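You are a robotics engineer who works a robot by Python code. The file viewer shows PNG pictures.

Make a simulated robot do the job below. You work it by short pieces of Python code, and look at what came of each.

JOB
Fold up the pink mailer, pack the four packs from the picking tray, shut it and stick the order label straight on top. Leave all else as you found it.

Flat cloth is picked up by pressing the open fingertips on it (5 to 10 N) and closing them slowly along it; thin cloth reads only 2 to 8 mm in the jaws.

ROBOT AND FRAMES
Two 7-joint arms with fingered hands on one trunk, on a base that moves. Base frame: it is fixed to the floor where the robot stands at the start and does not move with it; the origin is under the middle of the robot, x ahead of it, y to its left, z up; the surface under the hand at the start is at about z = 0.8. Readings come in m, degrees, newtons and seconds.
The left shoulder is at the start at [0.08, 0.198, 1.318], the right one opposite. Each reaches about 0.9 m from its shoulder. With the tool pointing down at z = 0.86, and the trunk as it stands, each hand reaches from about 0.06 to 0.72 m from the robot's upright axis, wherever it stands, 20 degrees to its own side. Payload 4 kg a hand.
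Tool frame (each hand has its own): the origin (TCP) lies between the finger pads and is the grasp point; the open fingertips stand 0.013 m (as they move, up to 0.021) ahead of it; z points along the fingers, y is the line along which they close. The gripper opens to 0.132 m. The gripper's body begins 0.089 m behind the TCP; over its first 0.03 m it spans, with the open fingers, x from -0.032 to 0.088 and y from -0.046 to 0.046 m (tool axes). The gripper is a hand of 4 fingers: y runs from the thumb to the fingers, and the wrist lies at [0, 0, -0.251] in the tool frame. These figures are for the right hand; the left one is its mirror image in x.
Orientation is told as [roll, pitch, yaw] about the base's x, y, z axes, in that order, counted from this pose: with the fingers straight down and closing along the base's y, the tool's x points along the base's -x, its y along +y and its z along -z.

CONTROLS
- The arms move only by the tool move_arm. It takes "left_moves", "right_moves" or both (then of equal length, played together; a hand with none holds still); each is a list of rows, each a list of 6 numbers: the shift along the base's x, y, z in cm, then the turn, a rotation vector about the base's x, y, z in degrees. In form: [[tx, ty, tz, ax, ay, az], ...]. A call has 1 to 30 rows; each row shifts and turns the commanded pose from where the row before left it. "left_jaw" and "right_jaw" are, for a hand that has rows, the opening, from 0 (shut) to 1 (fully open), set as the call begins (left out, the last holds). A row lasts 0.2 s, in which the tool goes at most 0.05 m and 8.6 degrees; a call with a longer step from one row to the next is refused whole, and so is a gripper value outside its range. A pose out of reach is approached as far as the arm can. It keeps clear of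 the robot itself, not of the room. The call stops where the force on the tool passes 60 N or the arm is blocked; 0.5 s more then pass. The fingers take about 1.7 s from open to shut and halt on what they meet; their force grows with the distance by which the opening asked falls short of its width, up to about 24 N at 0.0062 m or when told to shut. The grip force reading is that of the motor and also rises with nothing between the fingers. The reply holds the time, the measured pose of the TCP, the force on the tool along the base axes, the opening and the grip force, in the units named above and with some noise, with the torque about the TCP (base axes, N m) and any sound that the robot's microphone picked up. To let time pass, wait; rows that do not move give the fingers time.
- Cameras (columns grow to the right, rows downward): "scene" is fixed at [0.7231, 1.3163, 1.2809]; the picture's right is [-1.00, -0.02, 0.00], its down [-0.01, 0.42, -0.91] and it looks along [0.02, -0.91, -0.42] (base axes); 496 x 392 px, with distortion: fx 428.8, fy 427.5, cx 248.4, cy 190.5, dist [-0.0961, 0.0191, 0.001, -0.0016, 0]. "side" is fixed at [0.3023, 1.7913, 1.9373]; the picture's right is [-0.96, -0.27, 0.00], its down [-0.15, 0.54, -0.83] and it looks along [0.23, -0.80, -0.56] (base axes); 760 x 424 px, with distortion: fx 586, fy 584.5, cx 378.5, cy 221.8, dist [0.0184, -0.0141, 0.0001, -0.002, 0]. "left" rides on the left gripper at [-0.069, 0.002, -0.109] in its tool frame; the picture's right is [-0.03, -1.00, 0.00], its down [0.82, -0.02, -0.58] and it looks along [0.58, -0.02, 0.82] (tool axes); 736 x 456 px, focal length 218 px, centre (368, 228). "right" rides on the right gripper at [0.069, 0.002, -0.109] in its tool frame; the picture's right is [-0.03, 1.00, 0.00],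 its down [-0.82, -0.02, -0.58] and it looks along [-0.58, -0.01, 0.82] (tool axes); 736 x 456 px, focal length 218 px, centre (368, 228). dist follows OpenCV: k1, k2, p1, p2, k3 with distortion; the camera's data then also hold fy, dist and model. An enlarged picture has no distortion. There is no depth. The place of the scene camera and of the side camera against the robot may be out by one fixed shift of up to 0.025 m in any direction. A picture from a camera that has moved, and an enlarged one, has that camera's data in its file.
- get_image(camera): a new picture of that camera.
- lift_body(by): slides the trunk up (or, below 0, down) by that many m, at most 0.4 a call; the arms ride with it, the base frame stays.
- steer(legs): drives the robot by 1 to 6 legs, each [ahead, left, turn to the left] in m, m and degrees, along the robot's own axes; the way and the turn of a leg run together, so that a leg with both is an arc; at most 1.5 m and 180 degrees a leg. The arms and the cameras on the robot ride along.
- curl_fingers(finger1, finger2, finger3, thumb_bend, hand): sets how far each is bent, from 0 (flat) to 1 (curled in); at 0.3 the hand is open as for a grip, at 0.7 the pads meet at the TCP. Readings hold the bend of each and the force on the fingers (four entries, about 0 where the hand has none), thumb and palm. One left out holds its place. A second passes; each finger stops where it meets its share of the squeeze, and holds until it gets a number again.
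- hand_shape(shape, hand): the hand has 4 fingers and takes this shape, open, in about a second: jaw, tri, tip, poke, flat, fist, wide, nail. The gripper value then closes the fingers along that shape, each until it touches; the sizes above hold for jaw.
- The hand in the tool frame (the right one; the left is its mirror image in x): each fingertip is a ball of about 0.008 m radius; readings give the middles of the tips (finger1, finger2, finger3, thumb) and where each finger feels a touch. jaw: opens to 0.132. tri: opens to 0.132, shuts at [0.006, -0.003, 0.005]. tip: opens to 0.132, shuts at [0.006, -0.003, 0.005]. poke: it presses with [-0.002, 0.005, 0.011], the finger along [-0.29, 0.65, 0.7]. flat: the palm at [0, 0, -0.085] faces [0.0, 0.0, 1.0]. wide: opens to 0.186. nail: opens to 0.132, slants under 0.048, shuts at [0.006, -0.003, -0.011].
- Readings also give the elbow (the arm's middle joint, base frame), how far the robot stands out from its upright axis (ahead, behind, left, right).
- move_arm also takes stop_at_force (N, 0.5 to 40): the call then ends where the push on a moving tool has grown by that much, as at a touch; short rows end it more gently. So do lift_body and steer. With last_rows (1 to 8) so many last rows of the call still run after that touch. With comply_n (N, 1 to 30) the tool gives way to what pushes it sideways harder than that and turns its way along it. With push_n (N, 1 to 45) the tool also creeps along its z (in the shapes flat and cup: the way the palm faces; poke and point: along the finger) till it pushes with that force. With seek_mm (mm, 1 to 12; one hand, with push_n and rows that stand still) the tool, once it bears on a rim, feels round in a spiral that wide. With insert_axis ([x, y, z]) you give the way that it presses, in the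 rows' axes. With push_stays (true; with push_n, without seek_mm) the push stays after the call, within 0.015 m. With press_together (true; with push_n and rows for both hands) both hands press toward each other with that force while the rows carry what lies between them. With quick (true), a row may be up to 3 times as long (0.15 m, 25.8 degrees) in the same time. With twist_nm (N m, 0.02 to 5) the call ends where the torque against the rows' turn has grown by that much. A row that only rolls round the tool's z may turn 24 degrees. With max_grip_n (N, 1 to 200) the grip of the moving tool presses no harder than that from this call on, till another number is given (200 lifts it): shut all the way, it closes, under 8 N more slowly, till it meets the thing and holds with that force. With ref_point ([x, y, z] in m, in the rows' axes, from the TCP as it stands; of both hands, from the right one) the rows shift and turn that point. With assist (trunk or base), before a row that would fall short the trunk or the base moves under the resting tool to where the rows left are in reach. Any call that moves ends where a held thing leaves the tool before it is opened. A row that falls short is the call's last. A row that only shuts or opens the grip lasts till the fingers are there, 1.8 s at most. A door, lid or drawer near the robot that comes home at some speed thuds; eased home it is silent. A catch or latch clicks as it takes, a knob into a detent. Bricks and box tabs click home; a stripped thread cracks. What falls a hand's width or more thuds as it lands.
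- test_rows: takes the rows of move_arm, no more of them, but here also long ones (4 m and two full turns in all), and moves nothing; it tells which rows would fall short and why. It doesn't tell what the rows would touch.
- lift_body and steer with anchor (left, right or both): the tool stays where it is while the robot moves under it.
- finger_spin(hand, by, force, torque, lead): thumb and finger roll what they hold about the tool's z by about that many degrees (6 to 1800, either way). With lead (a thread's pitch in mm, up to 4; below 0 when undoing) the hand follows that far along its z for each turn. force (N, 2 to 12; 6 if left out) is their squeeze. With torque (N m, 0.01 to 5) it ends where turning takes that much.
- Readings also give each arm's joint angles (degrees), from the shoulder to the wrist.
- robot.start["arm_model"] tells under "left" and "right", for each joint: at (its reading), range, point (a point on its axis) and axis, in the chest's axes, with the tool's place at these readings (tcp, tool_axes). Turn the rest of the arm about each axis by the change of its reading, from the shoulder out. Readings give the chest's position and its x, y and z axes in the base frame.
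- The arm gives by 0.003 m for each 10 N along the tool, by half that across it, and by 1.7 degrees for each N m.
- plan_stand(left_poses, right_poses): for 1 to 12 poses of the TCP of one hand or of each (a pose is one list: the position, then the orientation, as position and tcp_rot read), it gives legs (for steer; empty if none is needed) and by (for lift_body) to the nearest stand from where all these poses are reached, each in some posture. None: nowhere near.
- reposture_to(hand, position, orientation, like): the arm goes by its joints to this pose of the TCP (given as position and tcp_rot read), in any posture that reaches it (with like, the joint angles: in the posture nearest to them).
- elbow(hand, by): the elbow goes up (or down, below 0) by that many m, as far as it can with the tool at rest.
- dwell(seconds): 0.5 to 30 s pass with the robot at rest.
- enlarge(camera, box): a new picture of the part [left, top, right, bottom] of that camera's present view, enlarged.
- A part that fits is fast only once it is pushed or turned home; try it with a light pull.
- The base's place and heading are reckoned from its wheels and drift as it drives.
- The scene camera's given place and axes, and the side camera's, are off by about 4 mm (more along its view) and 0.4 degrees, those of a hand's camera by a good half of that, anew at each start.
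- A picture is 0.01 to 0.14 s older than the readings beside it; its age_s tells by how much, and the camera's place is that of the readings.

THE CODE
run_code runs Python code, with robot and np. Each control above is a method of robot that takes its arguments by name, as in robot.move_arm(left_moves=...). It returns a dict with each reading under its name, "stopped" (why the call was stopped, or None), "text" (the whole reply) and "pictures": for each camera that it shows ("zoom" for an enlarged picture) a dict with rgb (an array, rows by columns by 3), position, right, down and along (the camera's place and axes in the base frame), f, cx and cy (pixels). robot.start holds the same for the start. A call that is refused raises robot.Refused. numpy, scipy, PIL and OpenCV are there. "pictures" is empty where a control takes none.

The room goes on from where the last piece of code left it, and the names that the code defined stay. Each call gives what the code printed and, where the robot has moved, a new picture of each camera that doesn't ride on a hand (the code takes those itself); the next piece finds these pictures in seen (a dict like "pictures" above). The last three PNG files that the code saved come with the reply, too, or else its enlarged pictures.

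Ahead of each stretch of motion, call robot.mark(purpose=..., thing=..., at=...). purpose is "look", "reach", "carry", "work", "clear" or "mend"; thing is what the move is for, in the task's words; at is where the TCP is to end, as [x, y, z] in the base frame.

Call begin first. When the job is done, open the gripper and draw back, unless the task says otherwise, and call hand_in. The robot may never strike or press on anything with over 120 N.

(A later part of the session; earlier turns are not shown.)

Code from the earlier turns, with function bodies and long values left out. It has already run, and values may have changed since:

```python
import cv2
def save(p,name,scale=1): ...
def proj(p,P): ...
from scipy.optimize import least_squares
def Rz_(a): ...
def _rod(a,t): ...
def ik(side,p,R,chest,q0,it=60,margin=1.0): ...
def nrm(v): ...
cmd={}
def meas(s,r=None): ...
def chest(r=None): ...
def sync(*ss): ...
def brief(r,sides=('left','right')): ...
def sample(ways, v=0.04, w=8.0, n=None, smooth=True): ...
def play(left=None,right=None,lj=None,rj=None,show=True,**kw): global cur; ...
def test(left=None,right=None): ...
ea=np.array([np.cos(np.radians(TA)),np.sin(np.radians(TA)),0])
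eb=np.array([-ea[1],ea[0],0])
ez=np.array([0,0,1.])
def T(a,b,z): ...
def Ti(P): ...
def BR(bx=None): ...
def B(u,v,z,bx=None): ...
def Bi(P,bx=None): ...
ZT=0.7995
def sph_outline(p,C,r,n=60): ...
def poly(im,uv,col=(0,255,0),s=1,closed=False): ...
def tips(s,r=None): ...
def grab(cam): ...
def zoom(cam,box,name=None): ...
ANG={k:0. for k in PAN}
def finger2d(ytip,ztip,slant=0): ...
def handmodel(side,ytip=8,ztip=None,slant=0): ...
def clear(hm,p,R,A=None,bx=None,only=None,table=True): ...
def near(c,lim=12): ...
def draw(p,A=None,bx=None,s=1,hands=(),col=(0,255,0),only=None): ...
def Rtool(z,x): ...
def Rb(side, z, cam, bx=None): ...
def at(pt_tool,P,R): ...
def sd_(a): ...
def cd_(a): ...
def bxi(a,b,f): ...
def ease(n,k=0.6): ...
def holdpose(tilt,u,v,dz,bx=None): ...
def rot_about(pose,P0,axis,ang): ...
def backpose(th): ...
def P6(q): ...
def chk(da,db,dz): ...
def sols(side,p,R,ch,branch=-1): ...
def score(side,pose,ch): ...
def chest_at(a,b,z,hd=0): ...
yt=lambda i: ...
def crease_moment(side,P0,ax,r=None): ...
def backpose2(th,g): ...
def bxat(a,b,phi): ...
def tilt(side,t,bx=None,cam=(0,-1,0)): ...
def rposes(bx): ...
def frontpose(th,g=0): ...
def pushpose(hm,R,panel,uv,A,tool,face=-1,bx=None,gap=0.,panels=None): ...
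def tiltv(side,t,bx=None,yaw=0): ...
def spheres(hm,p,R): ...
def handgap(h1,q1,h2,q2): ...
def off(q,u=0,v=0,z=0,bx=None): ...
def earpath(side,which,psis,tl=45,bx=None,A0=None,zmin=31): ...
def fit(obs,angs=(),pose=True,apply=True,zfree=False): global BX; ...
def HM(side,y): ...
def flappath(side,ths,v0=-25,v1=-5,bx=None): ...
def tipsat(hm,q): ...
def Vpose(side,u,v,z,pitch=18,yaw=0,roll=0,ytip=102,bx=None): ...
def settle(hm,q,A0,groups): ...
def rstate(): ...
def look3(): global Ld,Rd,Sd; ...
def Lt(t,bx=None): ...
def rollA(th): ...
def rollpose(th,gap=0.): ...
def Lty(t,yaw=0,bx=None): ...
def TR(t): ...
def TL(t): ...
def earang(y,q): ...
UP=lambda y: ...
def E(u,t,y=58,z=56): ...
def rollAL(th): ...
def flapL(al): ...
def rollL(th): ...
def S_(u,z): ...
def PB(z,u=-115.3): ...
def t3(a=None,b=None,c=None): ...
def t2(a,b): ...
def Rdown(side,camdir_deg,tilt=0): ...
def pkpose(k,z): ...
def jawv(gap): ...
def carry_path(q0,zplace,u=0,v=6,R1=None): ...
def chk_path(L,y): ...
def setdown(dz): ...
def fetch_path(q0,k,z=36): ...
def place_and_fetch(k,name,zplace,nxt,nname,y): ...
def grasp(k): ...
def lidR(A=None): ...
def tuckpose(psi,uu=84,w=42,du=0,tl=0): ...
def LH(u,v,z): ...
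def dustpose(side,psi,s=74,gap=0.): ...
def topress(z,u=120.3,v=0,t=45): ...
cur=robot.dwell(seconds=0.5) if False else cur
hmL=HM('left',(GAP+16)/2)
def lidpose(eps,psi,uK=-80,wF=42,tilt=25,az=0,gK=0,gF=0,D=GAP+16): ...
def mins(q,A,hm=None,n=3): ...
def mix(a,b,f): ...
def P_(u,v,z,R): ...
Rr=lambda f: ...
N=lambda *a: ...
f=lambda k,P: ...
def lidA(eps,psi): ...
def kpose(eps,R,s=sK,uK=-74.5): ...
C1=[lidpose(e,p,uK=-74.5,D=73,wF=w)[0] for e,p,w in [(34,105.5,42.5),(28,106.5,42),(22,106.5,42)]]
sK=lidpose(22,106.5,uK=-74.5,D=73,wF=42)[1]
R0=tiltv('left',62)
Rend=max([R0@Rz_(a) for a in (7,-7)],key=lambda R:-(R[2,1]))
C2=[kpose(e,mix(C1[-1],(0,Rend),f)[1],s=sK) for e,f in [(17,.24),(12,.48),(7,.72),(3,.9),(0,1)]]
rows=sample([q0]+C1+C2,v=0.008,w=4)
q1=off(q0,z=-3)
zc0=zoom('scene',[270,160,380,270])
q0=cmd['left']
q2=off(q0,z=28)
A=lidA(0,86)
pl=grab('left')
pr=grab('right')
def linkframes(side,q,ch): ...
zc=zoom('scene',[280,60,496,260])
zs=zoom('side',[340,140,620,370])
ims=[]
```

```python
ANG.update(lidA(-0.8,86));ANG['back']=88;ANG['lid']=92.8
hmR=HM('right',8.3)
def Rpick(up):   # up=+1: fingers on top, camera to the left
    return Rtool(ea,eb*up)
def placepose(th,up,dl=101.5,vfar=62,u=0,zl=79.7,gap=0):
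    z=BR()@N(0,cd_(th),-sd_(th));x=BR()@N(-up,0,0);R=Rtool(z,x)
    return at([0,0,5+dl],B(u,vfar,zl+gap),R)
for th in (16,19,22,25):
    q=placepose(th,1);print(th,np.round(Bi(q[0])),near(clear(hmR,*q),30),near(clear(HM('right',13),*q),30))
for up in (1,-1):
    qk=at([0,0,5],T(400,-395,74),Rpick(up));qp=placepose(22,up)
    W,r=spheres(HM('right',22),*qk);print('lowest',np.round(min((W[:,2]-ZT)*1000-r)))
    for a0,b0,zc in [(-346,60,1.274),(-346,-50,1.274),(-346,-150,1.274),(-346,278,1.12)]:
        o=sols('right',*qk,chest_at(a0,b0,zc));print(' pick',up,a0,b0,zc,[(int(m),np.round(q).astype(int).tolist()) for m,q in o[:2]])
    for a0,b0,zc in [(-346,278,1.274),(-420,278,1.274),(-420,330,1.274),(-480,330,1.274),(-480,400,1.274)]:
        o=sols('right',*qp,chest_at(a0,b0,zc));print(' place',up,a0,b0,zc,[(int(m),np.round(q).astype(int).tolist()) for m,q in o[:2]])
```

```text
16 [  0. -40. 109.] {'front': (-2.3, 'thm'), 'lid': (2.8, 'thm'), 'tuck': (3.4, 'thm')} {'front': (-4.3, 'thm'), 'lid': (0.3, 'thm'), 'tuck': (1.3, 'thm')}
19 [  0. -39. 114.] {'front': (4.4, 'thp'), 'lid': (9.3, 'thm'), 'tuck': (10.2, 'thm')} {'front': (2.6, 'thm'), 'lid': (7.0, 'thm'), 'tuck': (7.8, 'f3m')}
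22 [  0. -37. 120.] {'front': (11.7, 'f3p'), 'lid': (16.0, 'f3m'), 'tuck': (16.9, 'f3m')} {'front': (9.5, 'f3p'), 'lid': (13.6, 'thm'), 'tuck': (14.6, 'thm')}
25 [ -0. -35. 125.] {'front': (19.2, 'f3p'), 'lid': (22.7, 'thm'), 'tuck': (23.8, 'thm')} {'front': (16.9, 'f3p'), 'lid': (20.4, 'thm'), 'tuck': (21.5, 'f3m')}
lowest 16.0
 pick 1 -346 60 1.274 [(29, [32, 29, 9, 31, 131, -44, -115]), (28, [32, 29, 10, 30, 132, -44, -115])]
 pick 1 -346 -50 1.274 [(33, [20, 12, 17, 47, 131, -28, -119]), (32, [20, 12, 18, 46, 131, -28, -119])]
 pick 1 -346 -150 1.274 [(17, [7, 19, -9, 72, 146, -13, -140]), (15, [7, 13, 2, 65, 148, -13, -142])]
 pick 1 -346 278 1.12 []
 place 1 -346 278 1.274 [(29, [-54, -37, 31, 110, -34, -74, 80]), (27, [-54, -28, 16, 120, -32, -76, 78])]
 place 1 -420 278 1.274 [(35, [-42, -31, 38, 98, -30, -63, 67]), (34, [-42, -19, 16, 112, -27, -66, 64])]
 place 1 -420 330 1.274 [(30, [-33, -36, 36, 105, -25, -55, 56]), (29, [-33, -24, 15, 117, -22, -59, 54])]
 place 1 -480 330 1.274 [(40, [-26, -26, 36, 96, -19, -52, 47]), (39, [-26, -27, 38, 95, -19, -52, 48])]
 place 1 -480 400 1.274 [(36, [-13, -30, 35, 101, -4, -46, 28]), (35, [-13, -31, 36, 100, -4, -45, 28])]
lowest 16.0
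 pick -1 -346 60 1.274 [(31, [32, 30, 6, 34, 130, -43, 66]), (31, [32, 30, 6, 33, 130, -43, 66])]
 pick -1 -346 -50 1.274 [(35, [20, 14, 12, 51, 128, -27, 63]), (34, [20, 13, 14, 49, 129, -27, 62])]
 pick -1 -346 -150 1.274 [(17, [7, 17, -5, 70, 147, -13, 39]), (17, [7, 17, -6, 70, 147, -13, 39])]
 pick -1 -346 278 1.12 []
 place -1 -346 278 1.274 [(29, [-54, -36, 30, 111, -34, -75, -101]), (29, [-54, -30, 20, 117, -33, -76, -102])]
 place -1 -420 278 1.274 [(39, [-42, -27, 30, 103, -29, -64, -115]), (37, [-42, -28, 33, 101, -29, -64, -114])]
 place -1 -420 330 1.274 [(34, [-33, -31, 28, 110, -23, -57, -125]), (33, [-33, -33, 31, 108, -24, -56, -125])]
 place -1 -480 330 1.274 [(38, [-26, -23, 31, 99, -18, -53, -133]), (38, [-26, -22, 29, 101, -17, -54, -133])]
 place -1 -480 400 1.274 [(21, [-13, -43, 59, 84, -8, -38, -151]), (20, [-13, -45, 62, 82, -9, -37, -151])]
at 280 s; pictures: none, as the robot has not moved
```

```python
sync('left')
rp=meas('right');B0=70;DB=278-B0
Rk_=Rpick(1)
pre=at([0,0,5],T(315,-395+DB,135),Rk_)
qa=off(rp,z=25,u=4)
m=lambda f:mix(rp,pre,f)[1]
Pa,Pe=Ti(rp[0]),Ti(pre[0]);print(Pa,Pe)
Wr=[cmd['right'],qa,(T(140,80,150),m(0.25)),(T(220,-60,165),m(0.65)),pre]
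Rrows=sample(Wr,v=0.045,w=8)
ql=cmd['left'];lw=(B(-40,60,190),tiltv('left',15))
Lrows=sample([ql,(off(ql,z=25)[0],mix(ql,lw,0.15)[1]),lw],n=len(Rrows))
def simq(side,rows,ch=None,q=None):
    ch=ch or chest();q=np.array(cur[side+'_joint angles']) if q is None else q;out=[]
    for p,R in rows:
        q,e=ik(side,p,R,ch,q);out.append((q.copy(),e))
    return out
sr=simq('right',Rrows);sl=simq('left',Lrows)
for (p,R),(q,e),l,(q2,e2) in zip(Rrows,sr,Lrows,sl):
    c=clear(HM('right',40),p,R);k=min(c,key=lambda k:c[k][0]);c2=clear(hmL,*l);k2=min(c2,key=lambda k:c2[k][0])
    print(np.round(Ti(p)),np.round(q).astype(int),'%.4f'%e,k,c[k][:2],'|',np.round(q2).astype(int),k2,c2[k2][0],handgap(hmL,l,HM('right',40),(p,R))[0])
r=test(left=Lrows,right=Rrows)
```

```text
[130.9147 134.2121  80.4   ] [ 310. -187.  135.]
[131. 129. 109.] [  17  -15   76   39  102 -142   49] 0.0000 oR (24.8, 'f3T') | [  14  -34   77   62  112 -136   65] lid 39.7 176
[133. 117. 128.] [  19  -22   79   49   99 -139   46] 0.0000 oR (41.9, 'f3T') | [  12  -35   79   63  111 -138   68] lid 50.7 184
[135. 101. 141.] [  21  -27   80   58   95 -134   42] 0.0000 sR (57.9, 'thT') | [  11  -35   81   63  109 -140   71] lid 56.4 196
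[139.  83. 149.] [  23  -30   78   66   90 -129   36] 0.0000 sR (69.3, 'thT') | [   9  -34   83   63  107 -141   73] lid 61.7 212
[147.  62. 154.] [  26  -31   74   73   86 -123   29] 0.0000 oR (82.6, 'thT') | [   7  -33   84   63  105 -143   75] lid 66.7 229
[160.  37. 158.] [  28  -31   70   77   82 -116   21] 0.0000 oR (101.4, 'thT') | [   5  -31   86   61  103 -145   78] lid 71.2 252
[177.   9. 161.] [  31  -29   65   80   79 -108   13] 0.0000 table (116.5, 'f3T') | [   3  -29   87   59  101 -146   80] lid 75.4 277
[195. -20. 164.] [ 33 -26  61  81  76 -99   4] 0.0000 table (116.8, 'f3T') | [   1  -26   87   57   98 -148   81] lid 79.2 292
[213. -49. 165.] [ 35 -23  56  81  74 -90  -5] 0.0000 table (116.5, 'f3T') | [  -1  -22   87   54   96 -149   83] lid 82.6 305
[230. -76. 164.] [ 36 -20  51  81  73 -80 -15] 0.0000 table (115.0, 'f3T') | [  -3  -18   86   51   93 -150   84] lid 85.5 318
[ 249. -104.  161.] [ 37 -16  45  78  74 -70 -27] 0.0001 table (110.7, 'f3T') | [  -5  -13   85   48   91 -152   85] lid 88.0 332
[ 268. -131.  154.] [ 38 -11  38  75  78 -60 -40] 0.0001 table (98.5, 'f3p') | [  -7   -7   83   45   88 -153   86] lid 90.1 348
[ 289. -159.  145.] [ 38  -4  30  70  87 -51 -57] 0.0000 table (84.4, 'f3p') | [  -9   -1   79   42   84 -153   86] lid 91.7 366
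[ 310. -187.  135.] [ 38   6  20  64 102 -45 -79] 0.0000 table (69.3, 'thp') | [ -11    5   75   39   81 -153   86] lid 93.8 387
every row is in reach
left fingertips at the last pose, as now bent (base frame): [[0.659, 0.505, 0.989], [0.668, 0.538, 0.98], [0.599, 0.557, 0.98], [0.589, 0.524, 0.989]]
right fingertips at the last pose, as now bent (base frame): [[0.602, 0.034, 0.984], [0.591, -0.001, 0.984], [0.591, -0.001, 0.884], [0.602, 0.034, 0.883]]
at 280 s; pictures: scene, side
```

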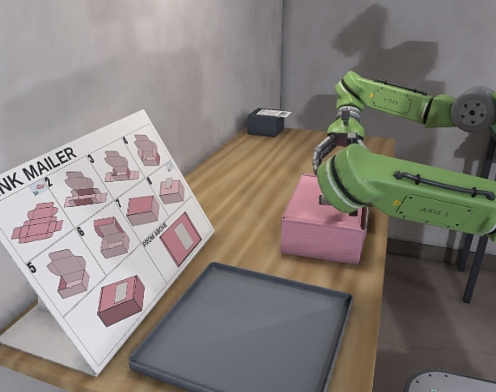

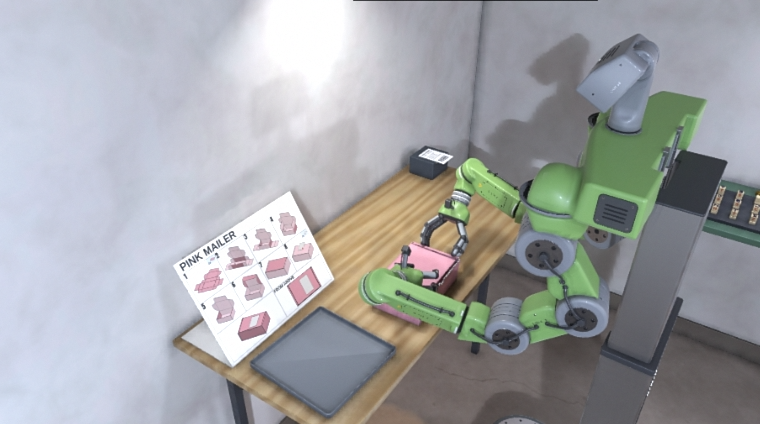

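```python
lw=(B(-50,45,165),tiltv('left',25))
Rrows=sample([cmd['right'],off(rp,z=8)],n=1)+sample([off(rp,z=8),qa]+Wr[2:],v=0.045,w=8)
Lrows=sample([ql,(off(ql,z=15)[0],mix(ql,lw,0.2)[1]),lw],n=len(Rrows))
robot.mark(purpose='reach',thing='order label',at=[float(x) for x in T(395,-395,75)])
play(left=Lrows,right=Rrows)
zc=zoom('scene',[270,160,380,270]);pl=grab('left');save(draw(pl,s=1.5,only=['lid','sL','sR','front']),'a.png')
def stand(): 
    x,y,hd=cur['robot x, y, heading'];return Ti(N(x,y,0))[:2],hd
print(stand())
if not cur['stopped']:
    (a0,b0),hd=stand();d=Rz_(-hd)@((0)*ea+(B0-b0)*eb)/1000
    cur=robot.steer(legs=[[float(d[0]),float(d[1]),0.0]]);sync();brief(cur);print(stand(),np.round(Ti(meas('right')[0])))
    pr1=grab('right');save(pr1,'b.png',1.5)
```

```text
t=284.2 stopped=None
 left p=[0.6185, 0.5437, 0.9642] rot=[-0.3, -25.0, -105.0] F=[0.0, 0.2, 0.0] M=[0.0, 0.03, 0.0] gap=0.056 fingerF=[0.0, 0.0, 0.0, 0.1, 0.0, 0.0] q=[-5, -6, 76, 47, 85, -145, 78]
 right p=[0.595, 0.0165, 0.9331] rot=[90.1, 0.0, -107.0] F=[0.5, 0.5, -0.6] M=[-0.03, 0.0, 0.0] gap=0.084 fingerF=[0.0, 0.0, 0.1, 0.1, 0.0, 0.0] q=[38, 4, 24, 62, 103, -46, -79]
  left joints allow a turn about the tool's z of: [270.0, -110.0]
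  right joints allow a turn about the tool's z of: [280.0, -90.0]
  err left [ 0.5 -3.  -0.3] mm 0.3 deg
  err right [ 1.  -1.7 -1.4] mm 0.3 deg
(array([-351.578 ,  282.1918]), -17.8)
t=286.5 stopped=None
 left p=[0.5583, 0.3529, 0.9633] rot=[-0.3, -25.0, -105.0] F=[0.4, -0.5, 0.4] M=[-0.04, 0.01, 0.0] gap=0.056 fingerF=[0.1, 0.1, 0.0, 0.0, 0.1, 0.0] q=[-5, -6, 76, 47, 85, -145, 78]
 right p=[0.5359, -0.1734, 0.9332] rot=[90.1, 0.0, -106.9] F=[0.2, -0.1, -0.3] M=[-0.02, -0.02, -0.01] gap=0.084 fingerF=[0.0, 0.0, 0.0, 0.0, 0.0, 0.1] q=[38, 4, 24, 62, 103, -46, -79]
(array([-351.0165,   81.3392]), -18.0) [ 312. -387.  134.]
at 287 s; pictures: scene, side, a.png, b.png
```

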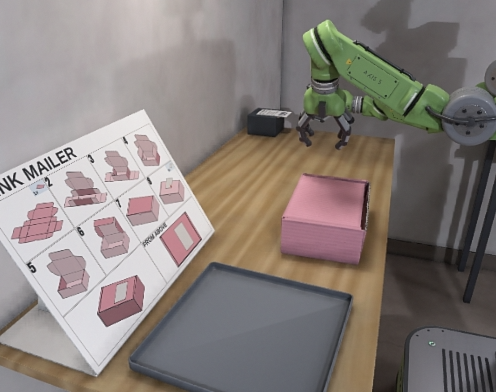

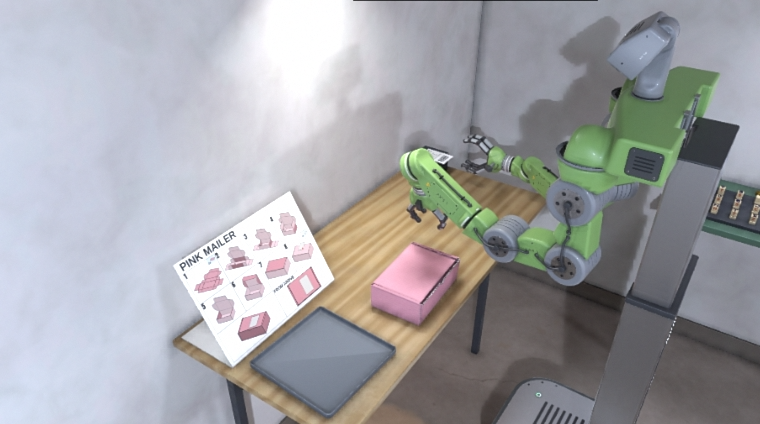

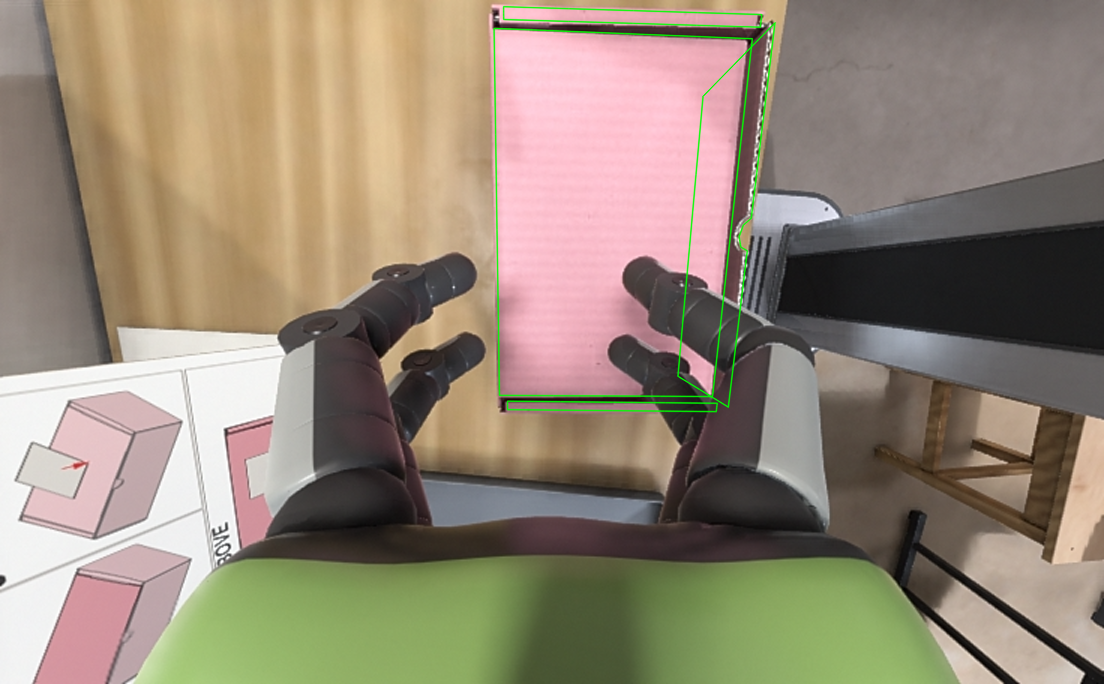

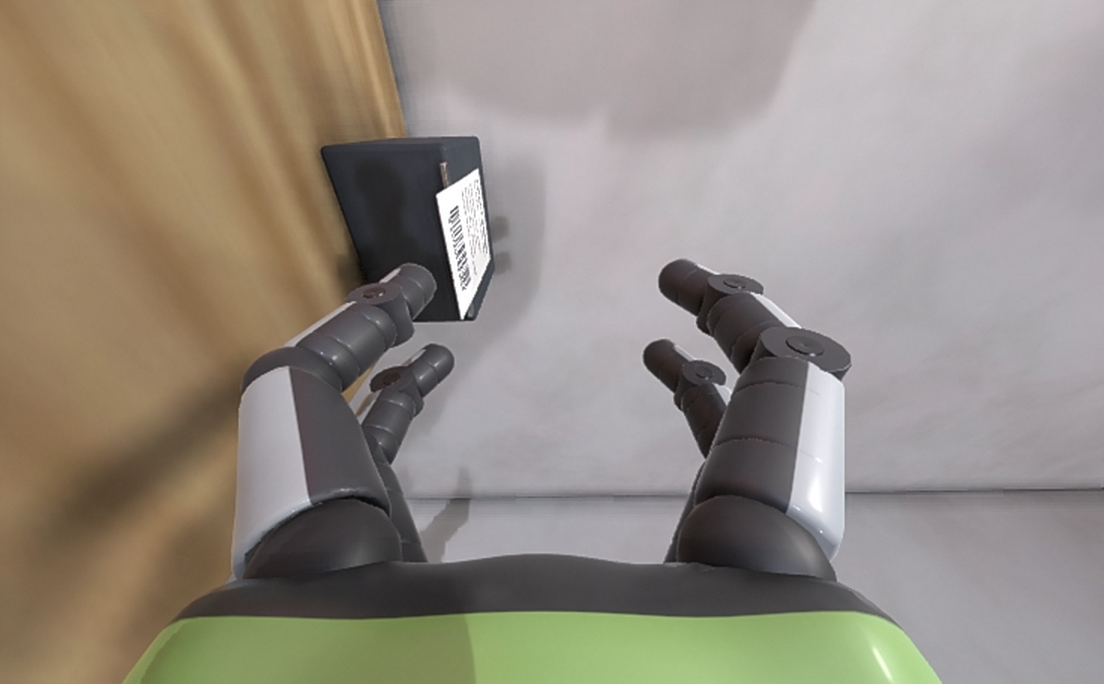

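```python
zr1=zoom('right',[250,95,370,225]);zc1=zoom('scene',[240,96,304,146]);zs1=zoom('side',[400,135,480,185])
LC=[T(501.5,-435.2,74),T(501.8,-357.7,74),T(387.8,-355.0,74),T(386.4,-432.1,74)]
def dl(p,pts,s=1,col=(255,0,0)):
    im=cv2.resize(p['rgb'],None,fx=s,fy=s,interpolation=cv2.INTER_CUBIC) if s!=1 else p['rgb'].copy()
    poly(im,proj(p,np.array(pts)),col,s,closed=True);return im
save(dl(zr1,LC,2),'a.png');save(dl(zc1,LC,2),'b.png');save(dl(zs1,LC,2),'c.png')
print([np.round(proj(zr1,P)*2,1) for P in LC])
```

```text
[array([845.8, 575.2]), array([786.9, 154.4]), array([596.2, 287.6]), array([717.4, 866.1])]
at 287 s; pictures: a.png, b.png, c.png
```

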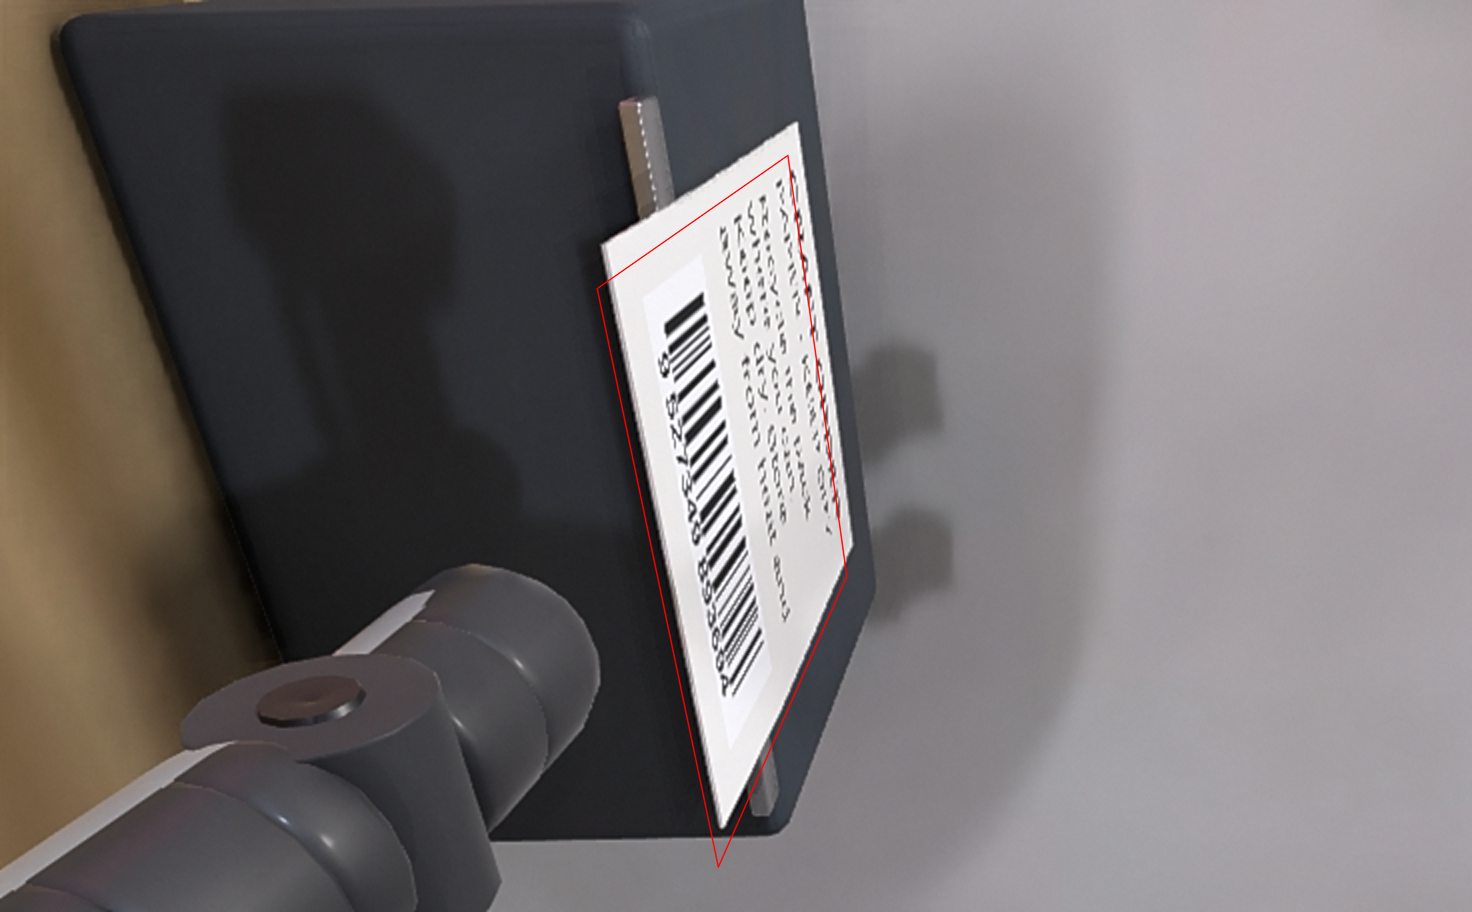

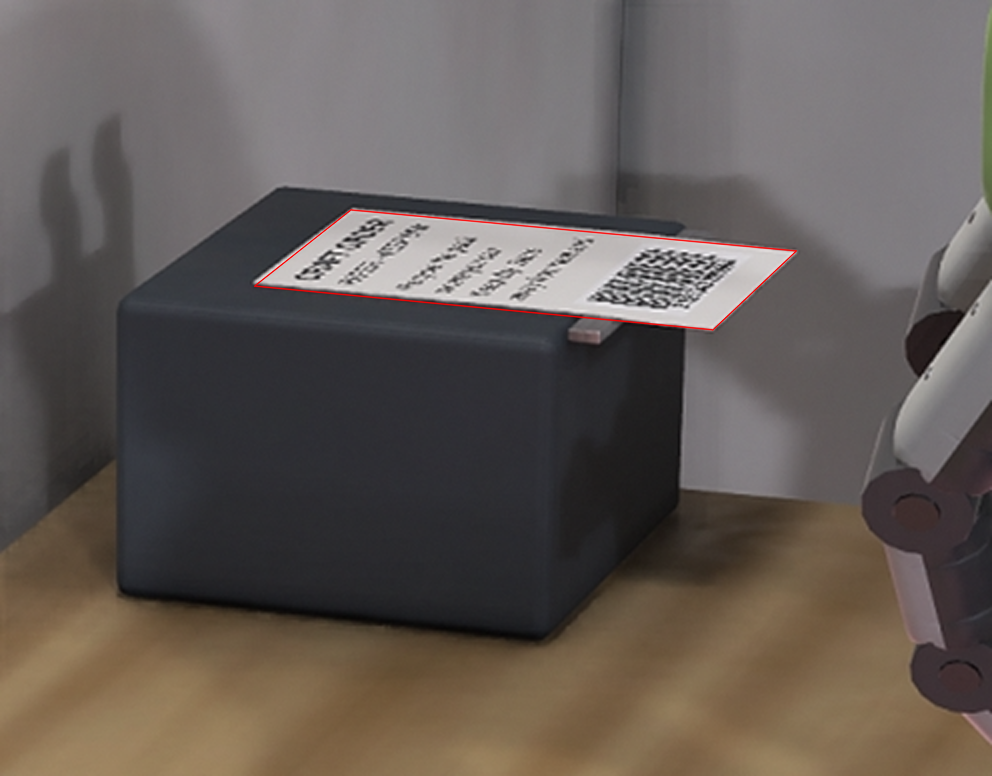

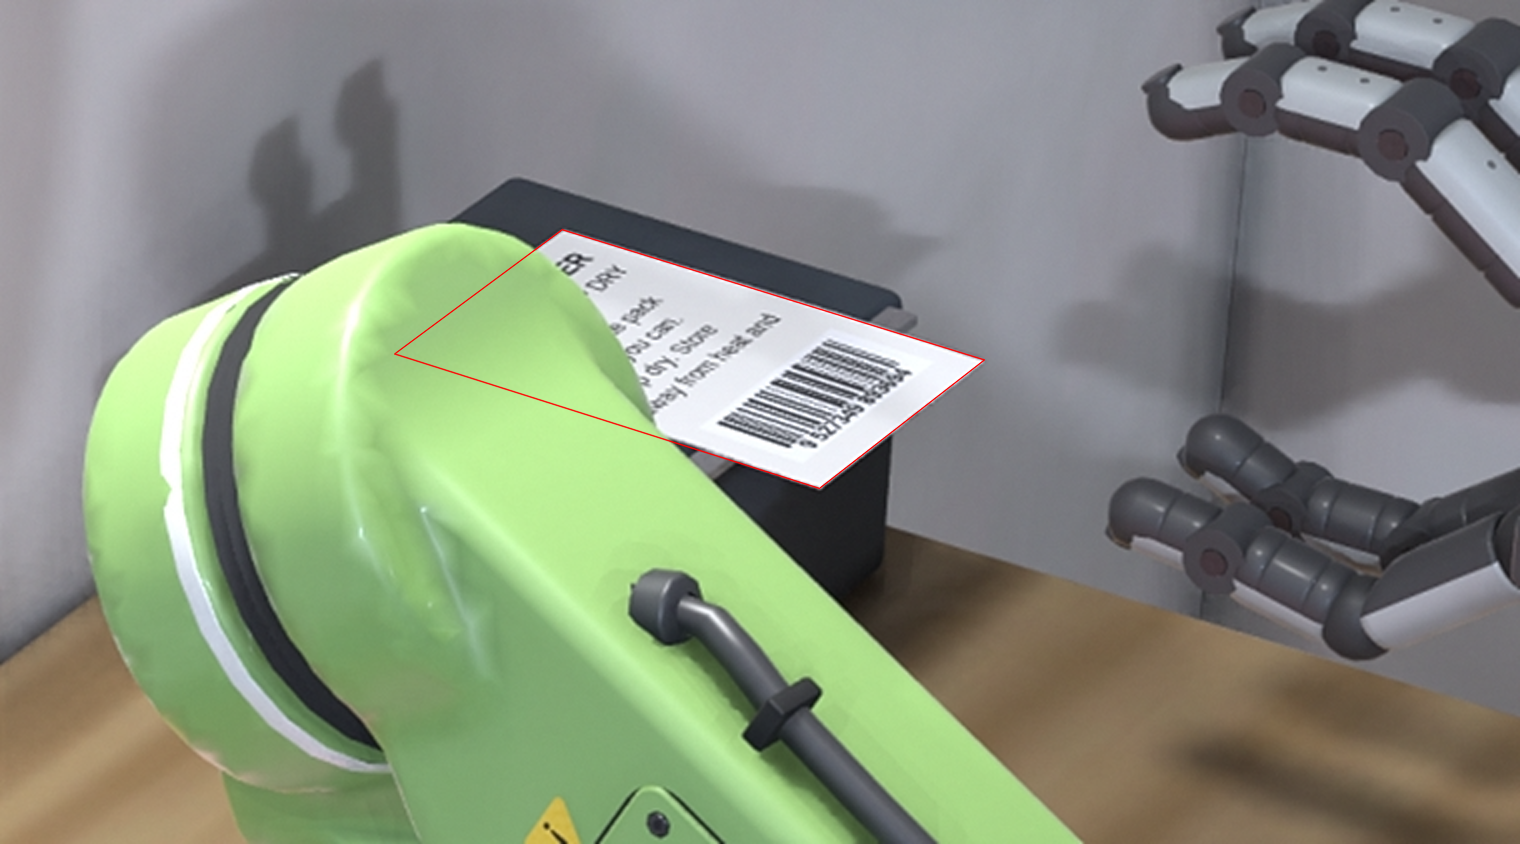

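```python
def labcorn(x,L=114.5,W=77):
    c,s=cd_(x[3]),sd_(x[3]);return [T(x[0]+c*i*L/2-s*j*W/2,x[1]+s*i*L/2+c*j*W/2,x[2]) for i,j in((1,-1),(1,1),(-1,1),(-1,-1))]
o1=[(zr1,i,N(*uv)/2) for i,uv in enumerate([(854,545),(797,122),(604,244),(726,828)])]
def labfit(obs,x0=(444,-395,74,0),size=False):
    def res(x):
        C=labcorn(x[:4],*(x[4:] if size else ()));r=[]
        for p,i,uv in obs: r+=list((proj(p,C[i])-uv)*((C[i]-p['position'])@p['along'])/p['f']*1000)
        return np.r_[r,(x[4]-114.5)*0.1] if size else np.array(r)
    o=least_squares(res,np.r_[x0,(114.5,77) if size else ()]);print(np.round(o.x,1),np.round(o.fun,2));return o.x
xl=labfit(o1);xl2=labfit(o1,size=True)
print(np.round([Ti(c) for c in labcorn(xl)],1))
print(np.round(Ti(meas('right')[0]),1),np.round(np.c_[ea,eb,ez].T@meas('right')[1],3))
```

```text
[ 447.4 -390.4   75.5   -1. ] [-0.47  0.19 -0.33 -0.16  0.59 -0.17  0.22  0.14]
[ 442.5 -388.8   76.8   -1.3  114.2   75. ] [-0.28 -0.16  0.01  0.1   0.36 -0.18 -0.09  0.24 -0.03]
[[ 504.  -430.    75.5]
 [ 505.4 -353.    75.5]
 [ 390.9 -350.9   75.5]
 [ 389.5 -427.9   75.5]]
[ 311.7 -387.2  133.7] [[-0.008 -0.002  1.   ]
 [ 1.    -0.     0.008]
 [ 0.     1.     0.002]]
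at 287 s; pictures: none, as the robot has not moved
```

```python
def Rlab(yaw): return Rz_(yaw)@Rpick(1)
q0=cmd['right'];q1=at([0,0,5],T(366,-388.5,77),Rlab(-1))
robot.mark(purpose='reach',thing='order label',at=[float(x) for x in T(397,-389,76)])
play(right=sample([q0,(T(335,-388,96),q1[1]),q1],n=5),rj=jawv(24),max_grip_n=200)
print(np.round([Ti(t) for t in tips('right')],1))
pr2=grab('right');zr2=zoom('right',[290,90,450,290])
im=dl(zr2,labcorn(xl),2)
for C in tips('right'): poly(im,sph_outline(zr2,C,0.008),(0,0,255),2)
save(im,'a.png')
print([np.round(proj(zr2,P)*2,1) for P in labcorn(xl)])
zc2=zoom('scene',[240,96,320,156]);save(dl(zc2,LC,2),'b.png')
```

```text
t=288.0 stopped=None
 right p=[0.582, -0.1901, 0.8756] rot=[89.9, -0.1, -108.5] F=[-0.4, -0.4, 0.1] M=[0.0, 0.0, 0.02] gap=0.024 fingerF=[0.0, 0.0, 0.0, 0.1, 0.1, 0.1] q=[34, 22, 7, 47, 121, -42, -104]
  right joints allow a turn about the tool's z of: [290.0, -70.0]
  err right [-0.6 -0.9 -0.9] mm 0.2 deg
[[ 364.5 -371.1   91.8]
 [ 363.2 -407.8   90. ]
 [ 362.8 -407.1   60.4]
 [ 366.2 -370.    59.3]]
[array([723.1, 424.5]), array([715. , 106.8]), array([705.8, 237.9]), array([720.6, 690.6])]
at 288 s; pictures: scene, side, a.png, b.png
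```

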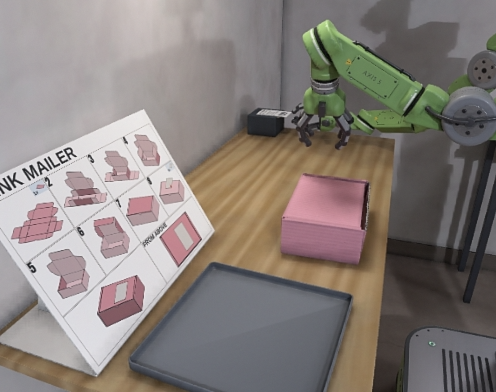

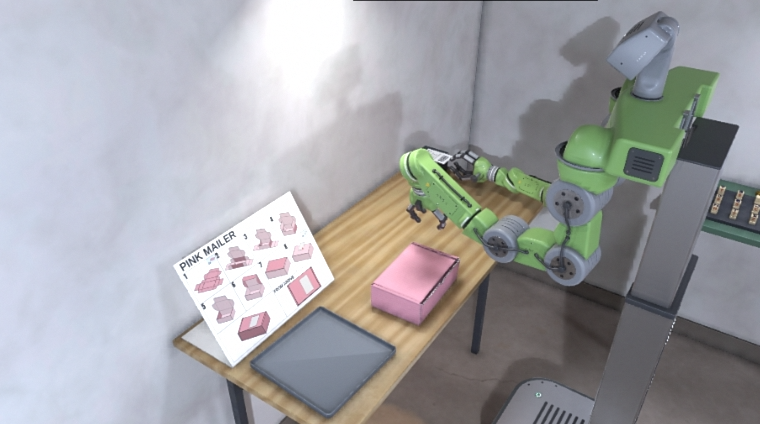

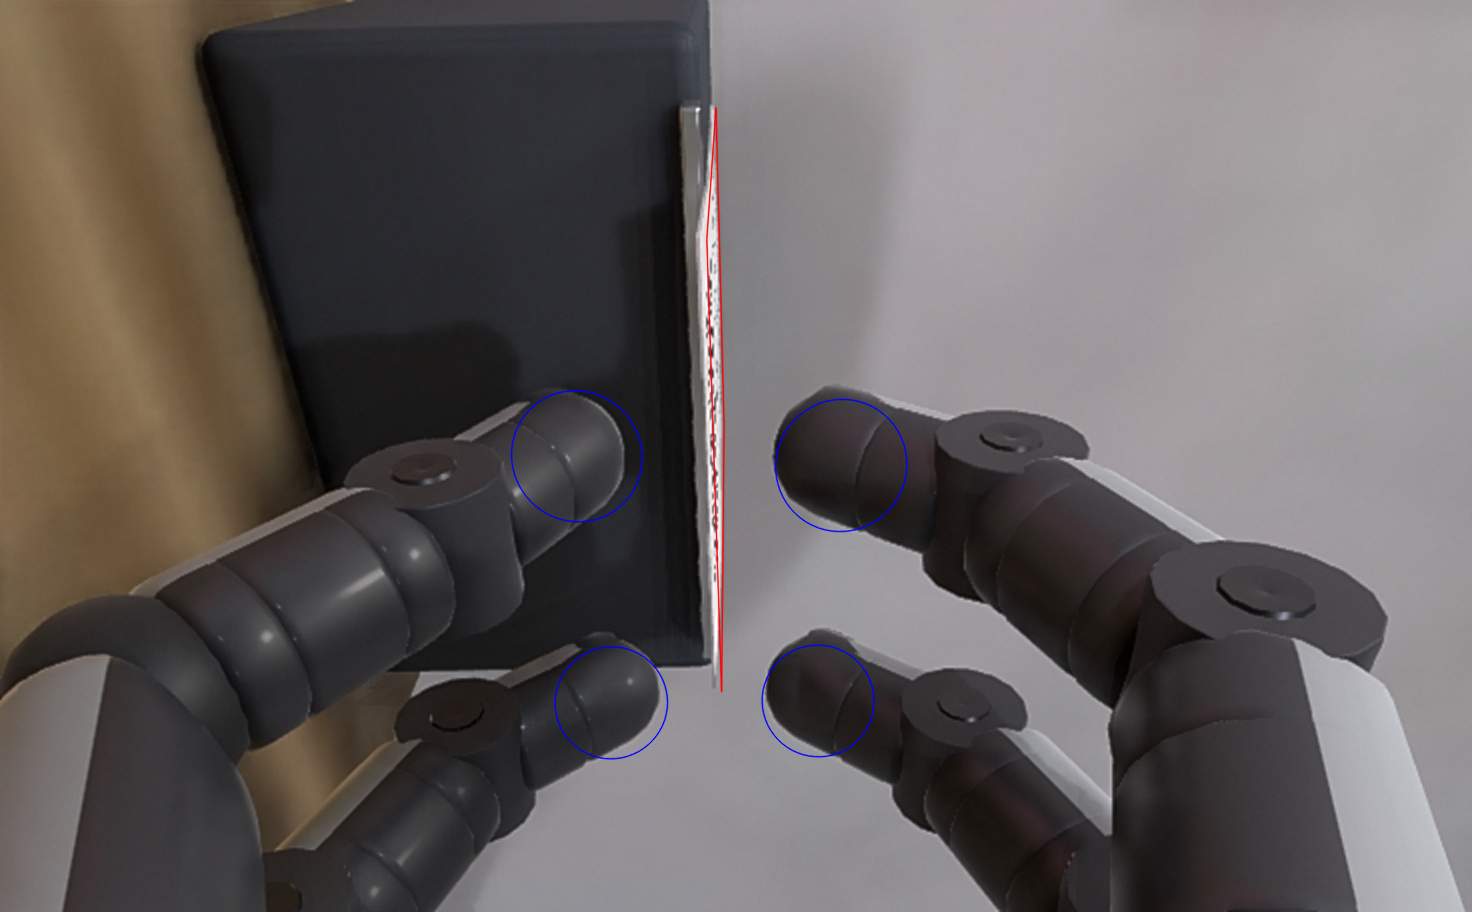

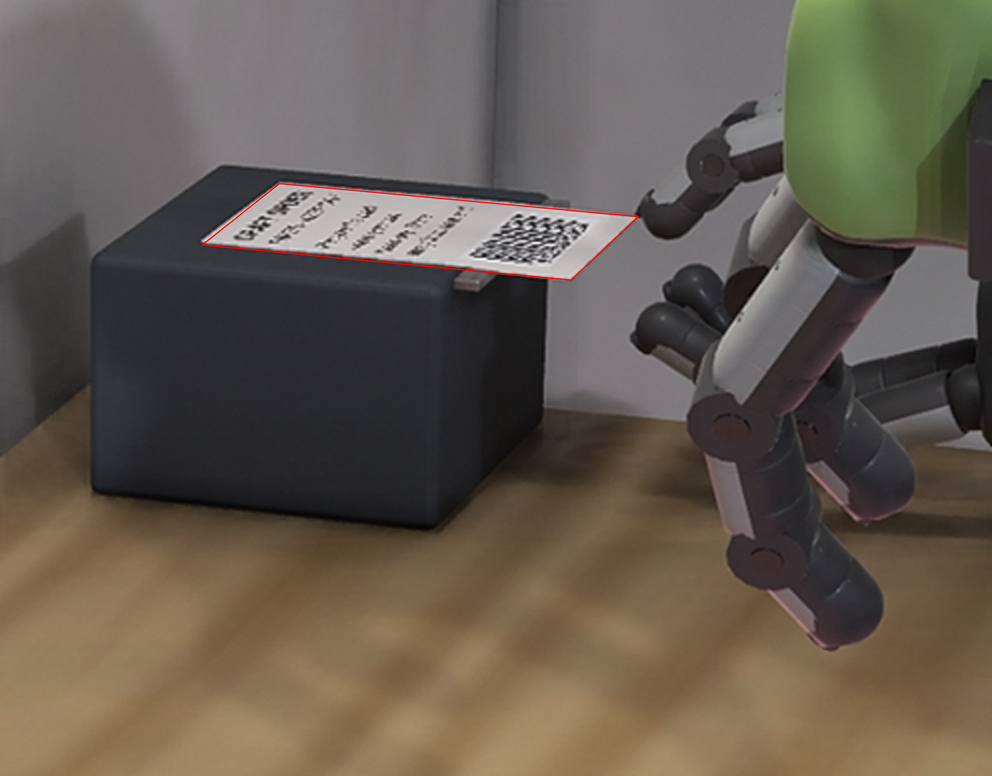

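```python
o2=o1+[(zr2,i,N(*uv)/2) for i,uv in [(1,(713,107)),(2,(700,235)),(3,(715,688))]]
xl=labfit(o2,size=True);Cn=labcorn(xl[:4],*xl[4:]);fe=(Ti(Cn[2])+Ti(Cn[3]))/2;print('front edge',np.round(fe,1))
sync('right');q0=cmd['right']
q1=at([0,0,5],T(fe[0]+11.5,fe[1],fe[2]+0.8),Rlab(xl[3]))
robot.mark(purpose='reach',thing='order label',at=[float(x) for x in q1[0]])
play(right=sample([q0,q1],n=3),stop_at_force=None) if False else play(right=sample([q0,q1],n=3))
print(np.round([Ti(t) for t in tips('right')],1))
zr3=zoom('right',[290,90,450,290]);save(zr3,'a.png',2)
if not cur['stopped'] and np.linalg.norm(cur['right_wrist_force'])<3:
    play(right=[q1]*5,rj=0.0,max_grip_n=10)
    print(np.round([Ti(t) for t in tips('right')],1))
    zr4=zoom('right',[290,90,450,290]);save(zr4,'b.png',2)
    zc2=zoom('scene',[240,96,320,156]);save(dl(zc2,LC,2),'c.png')
```

```text
[ 451.  -391.3   74.7   -1.3  117.7   77.7] [-0.33 -0.12 -0.05  0.07  0.44 -0.28 -0.03  0.08 -0.27  0.01  0.02  0.12
  0.23  0.11  0.32]
front edge [ 392.1 -390.    74.7]
t=289.2 stopped=None
 right p=[0.6182, -0.2022, 0.8775] rot=[89.9, -0.1, -108.5] F=[0.2, 0.4, -0.5] M=[0.02, 0.0, -0.02] gap=0.024 fingerF=[0.0, 0.0, 0.0, 0.0, 0.0, 0.0] q=[32, 34, 0, 37, 130, -42, -114]
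  right joints allow a turn about the tool's z of: [300.0, -50.0]
  err right [ 0.1 -0.3  2.5] mm 0.2 deg
[[ 404.  -372.    97.8]
 [ 403.5 -408.4   98.6]
 [ 403.5 -408.1   58.5]
 [ 403.5 -372.1   58.1]]
t=291.8 stopped=None
 right p=[0.6185, -0.2027, 0.878] rot=[89.9, -0.1, -108.5] F=[2.9, -1.7, -0.5] M=[0.01, 0.04, 0.01] gap=0.000 fingerF=[8.5, 8.7, 8.0, 0.0, 8.6, 0.0] q=[32, 34, 0, 37, 129, -42, -113]
  left_mean force: [0.0, 0.03, -0.01]
  right_mean force: [0.51, 0.03, 0.15]
  right_touch: [[0.0189, 0.0013, 0.0052], [-0.018, -0.0003, 0.0051], [-0.0196, -0.0006, 0.0055], [0.0173, 0.0003, 0.0058]]
  right joints allow a turn about the tool's z of: [300.0, -60.0]
  err right [ 0.4 -0.8  3. ] mm 0.2 deg
[[ 404.3 -372.6   84.5]
 [ 403.8 -408.9   83.9]
 [ 402.8 -408.2   72.2]
 [ 404.5 -371.1   73.2]]
at 292 s; pictures: scene, side, a.png, b.png, c.png
```

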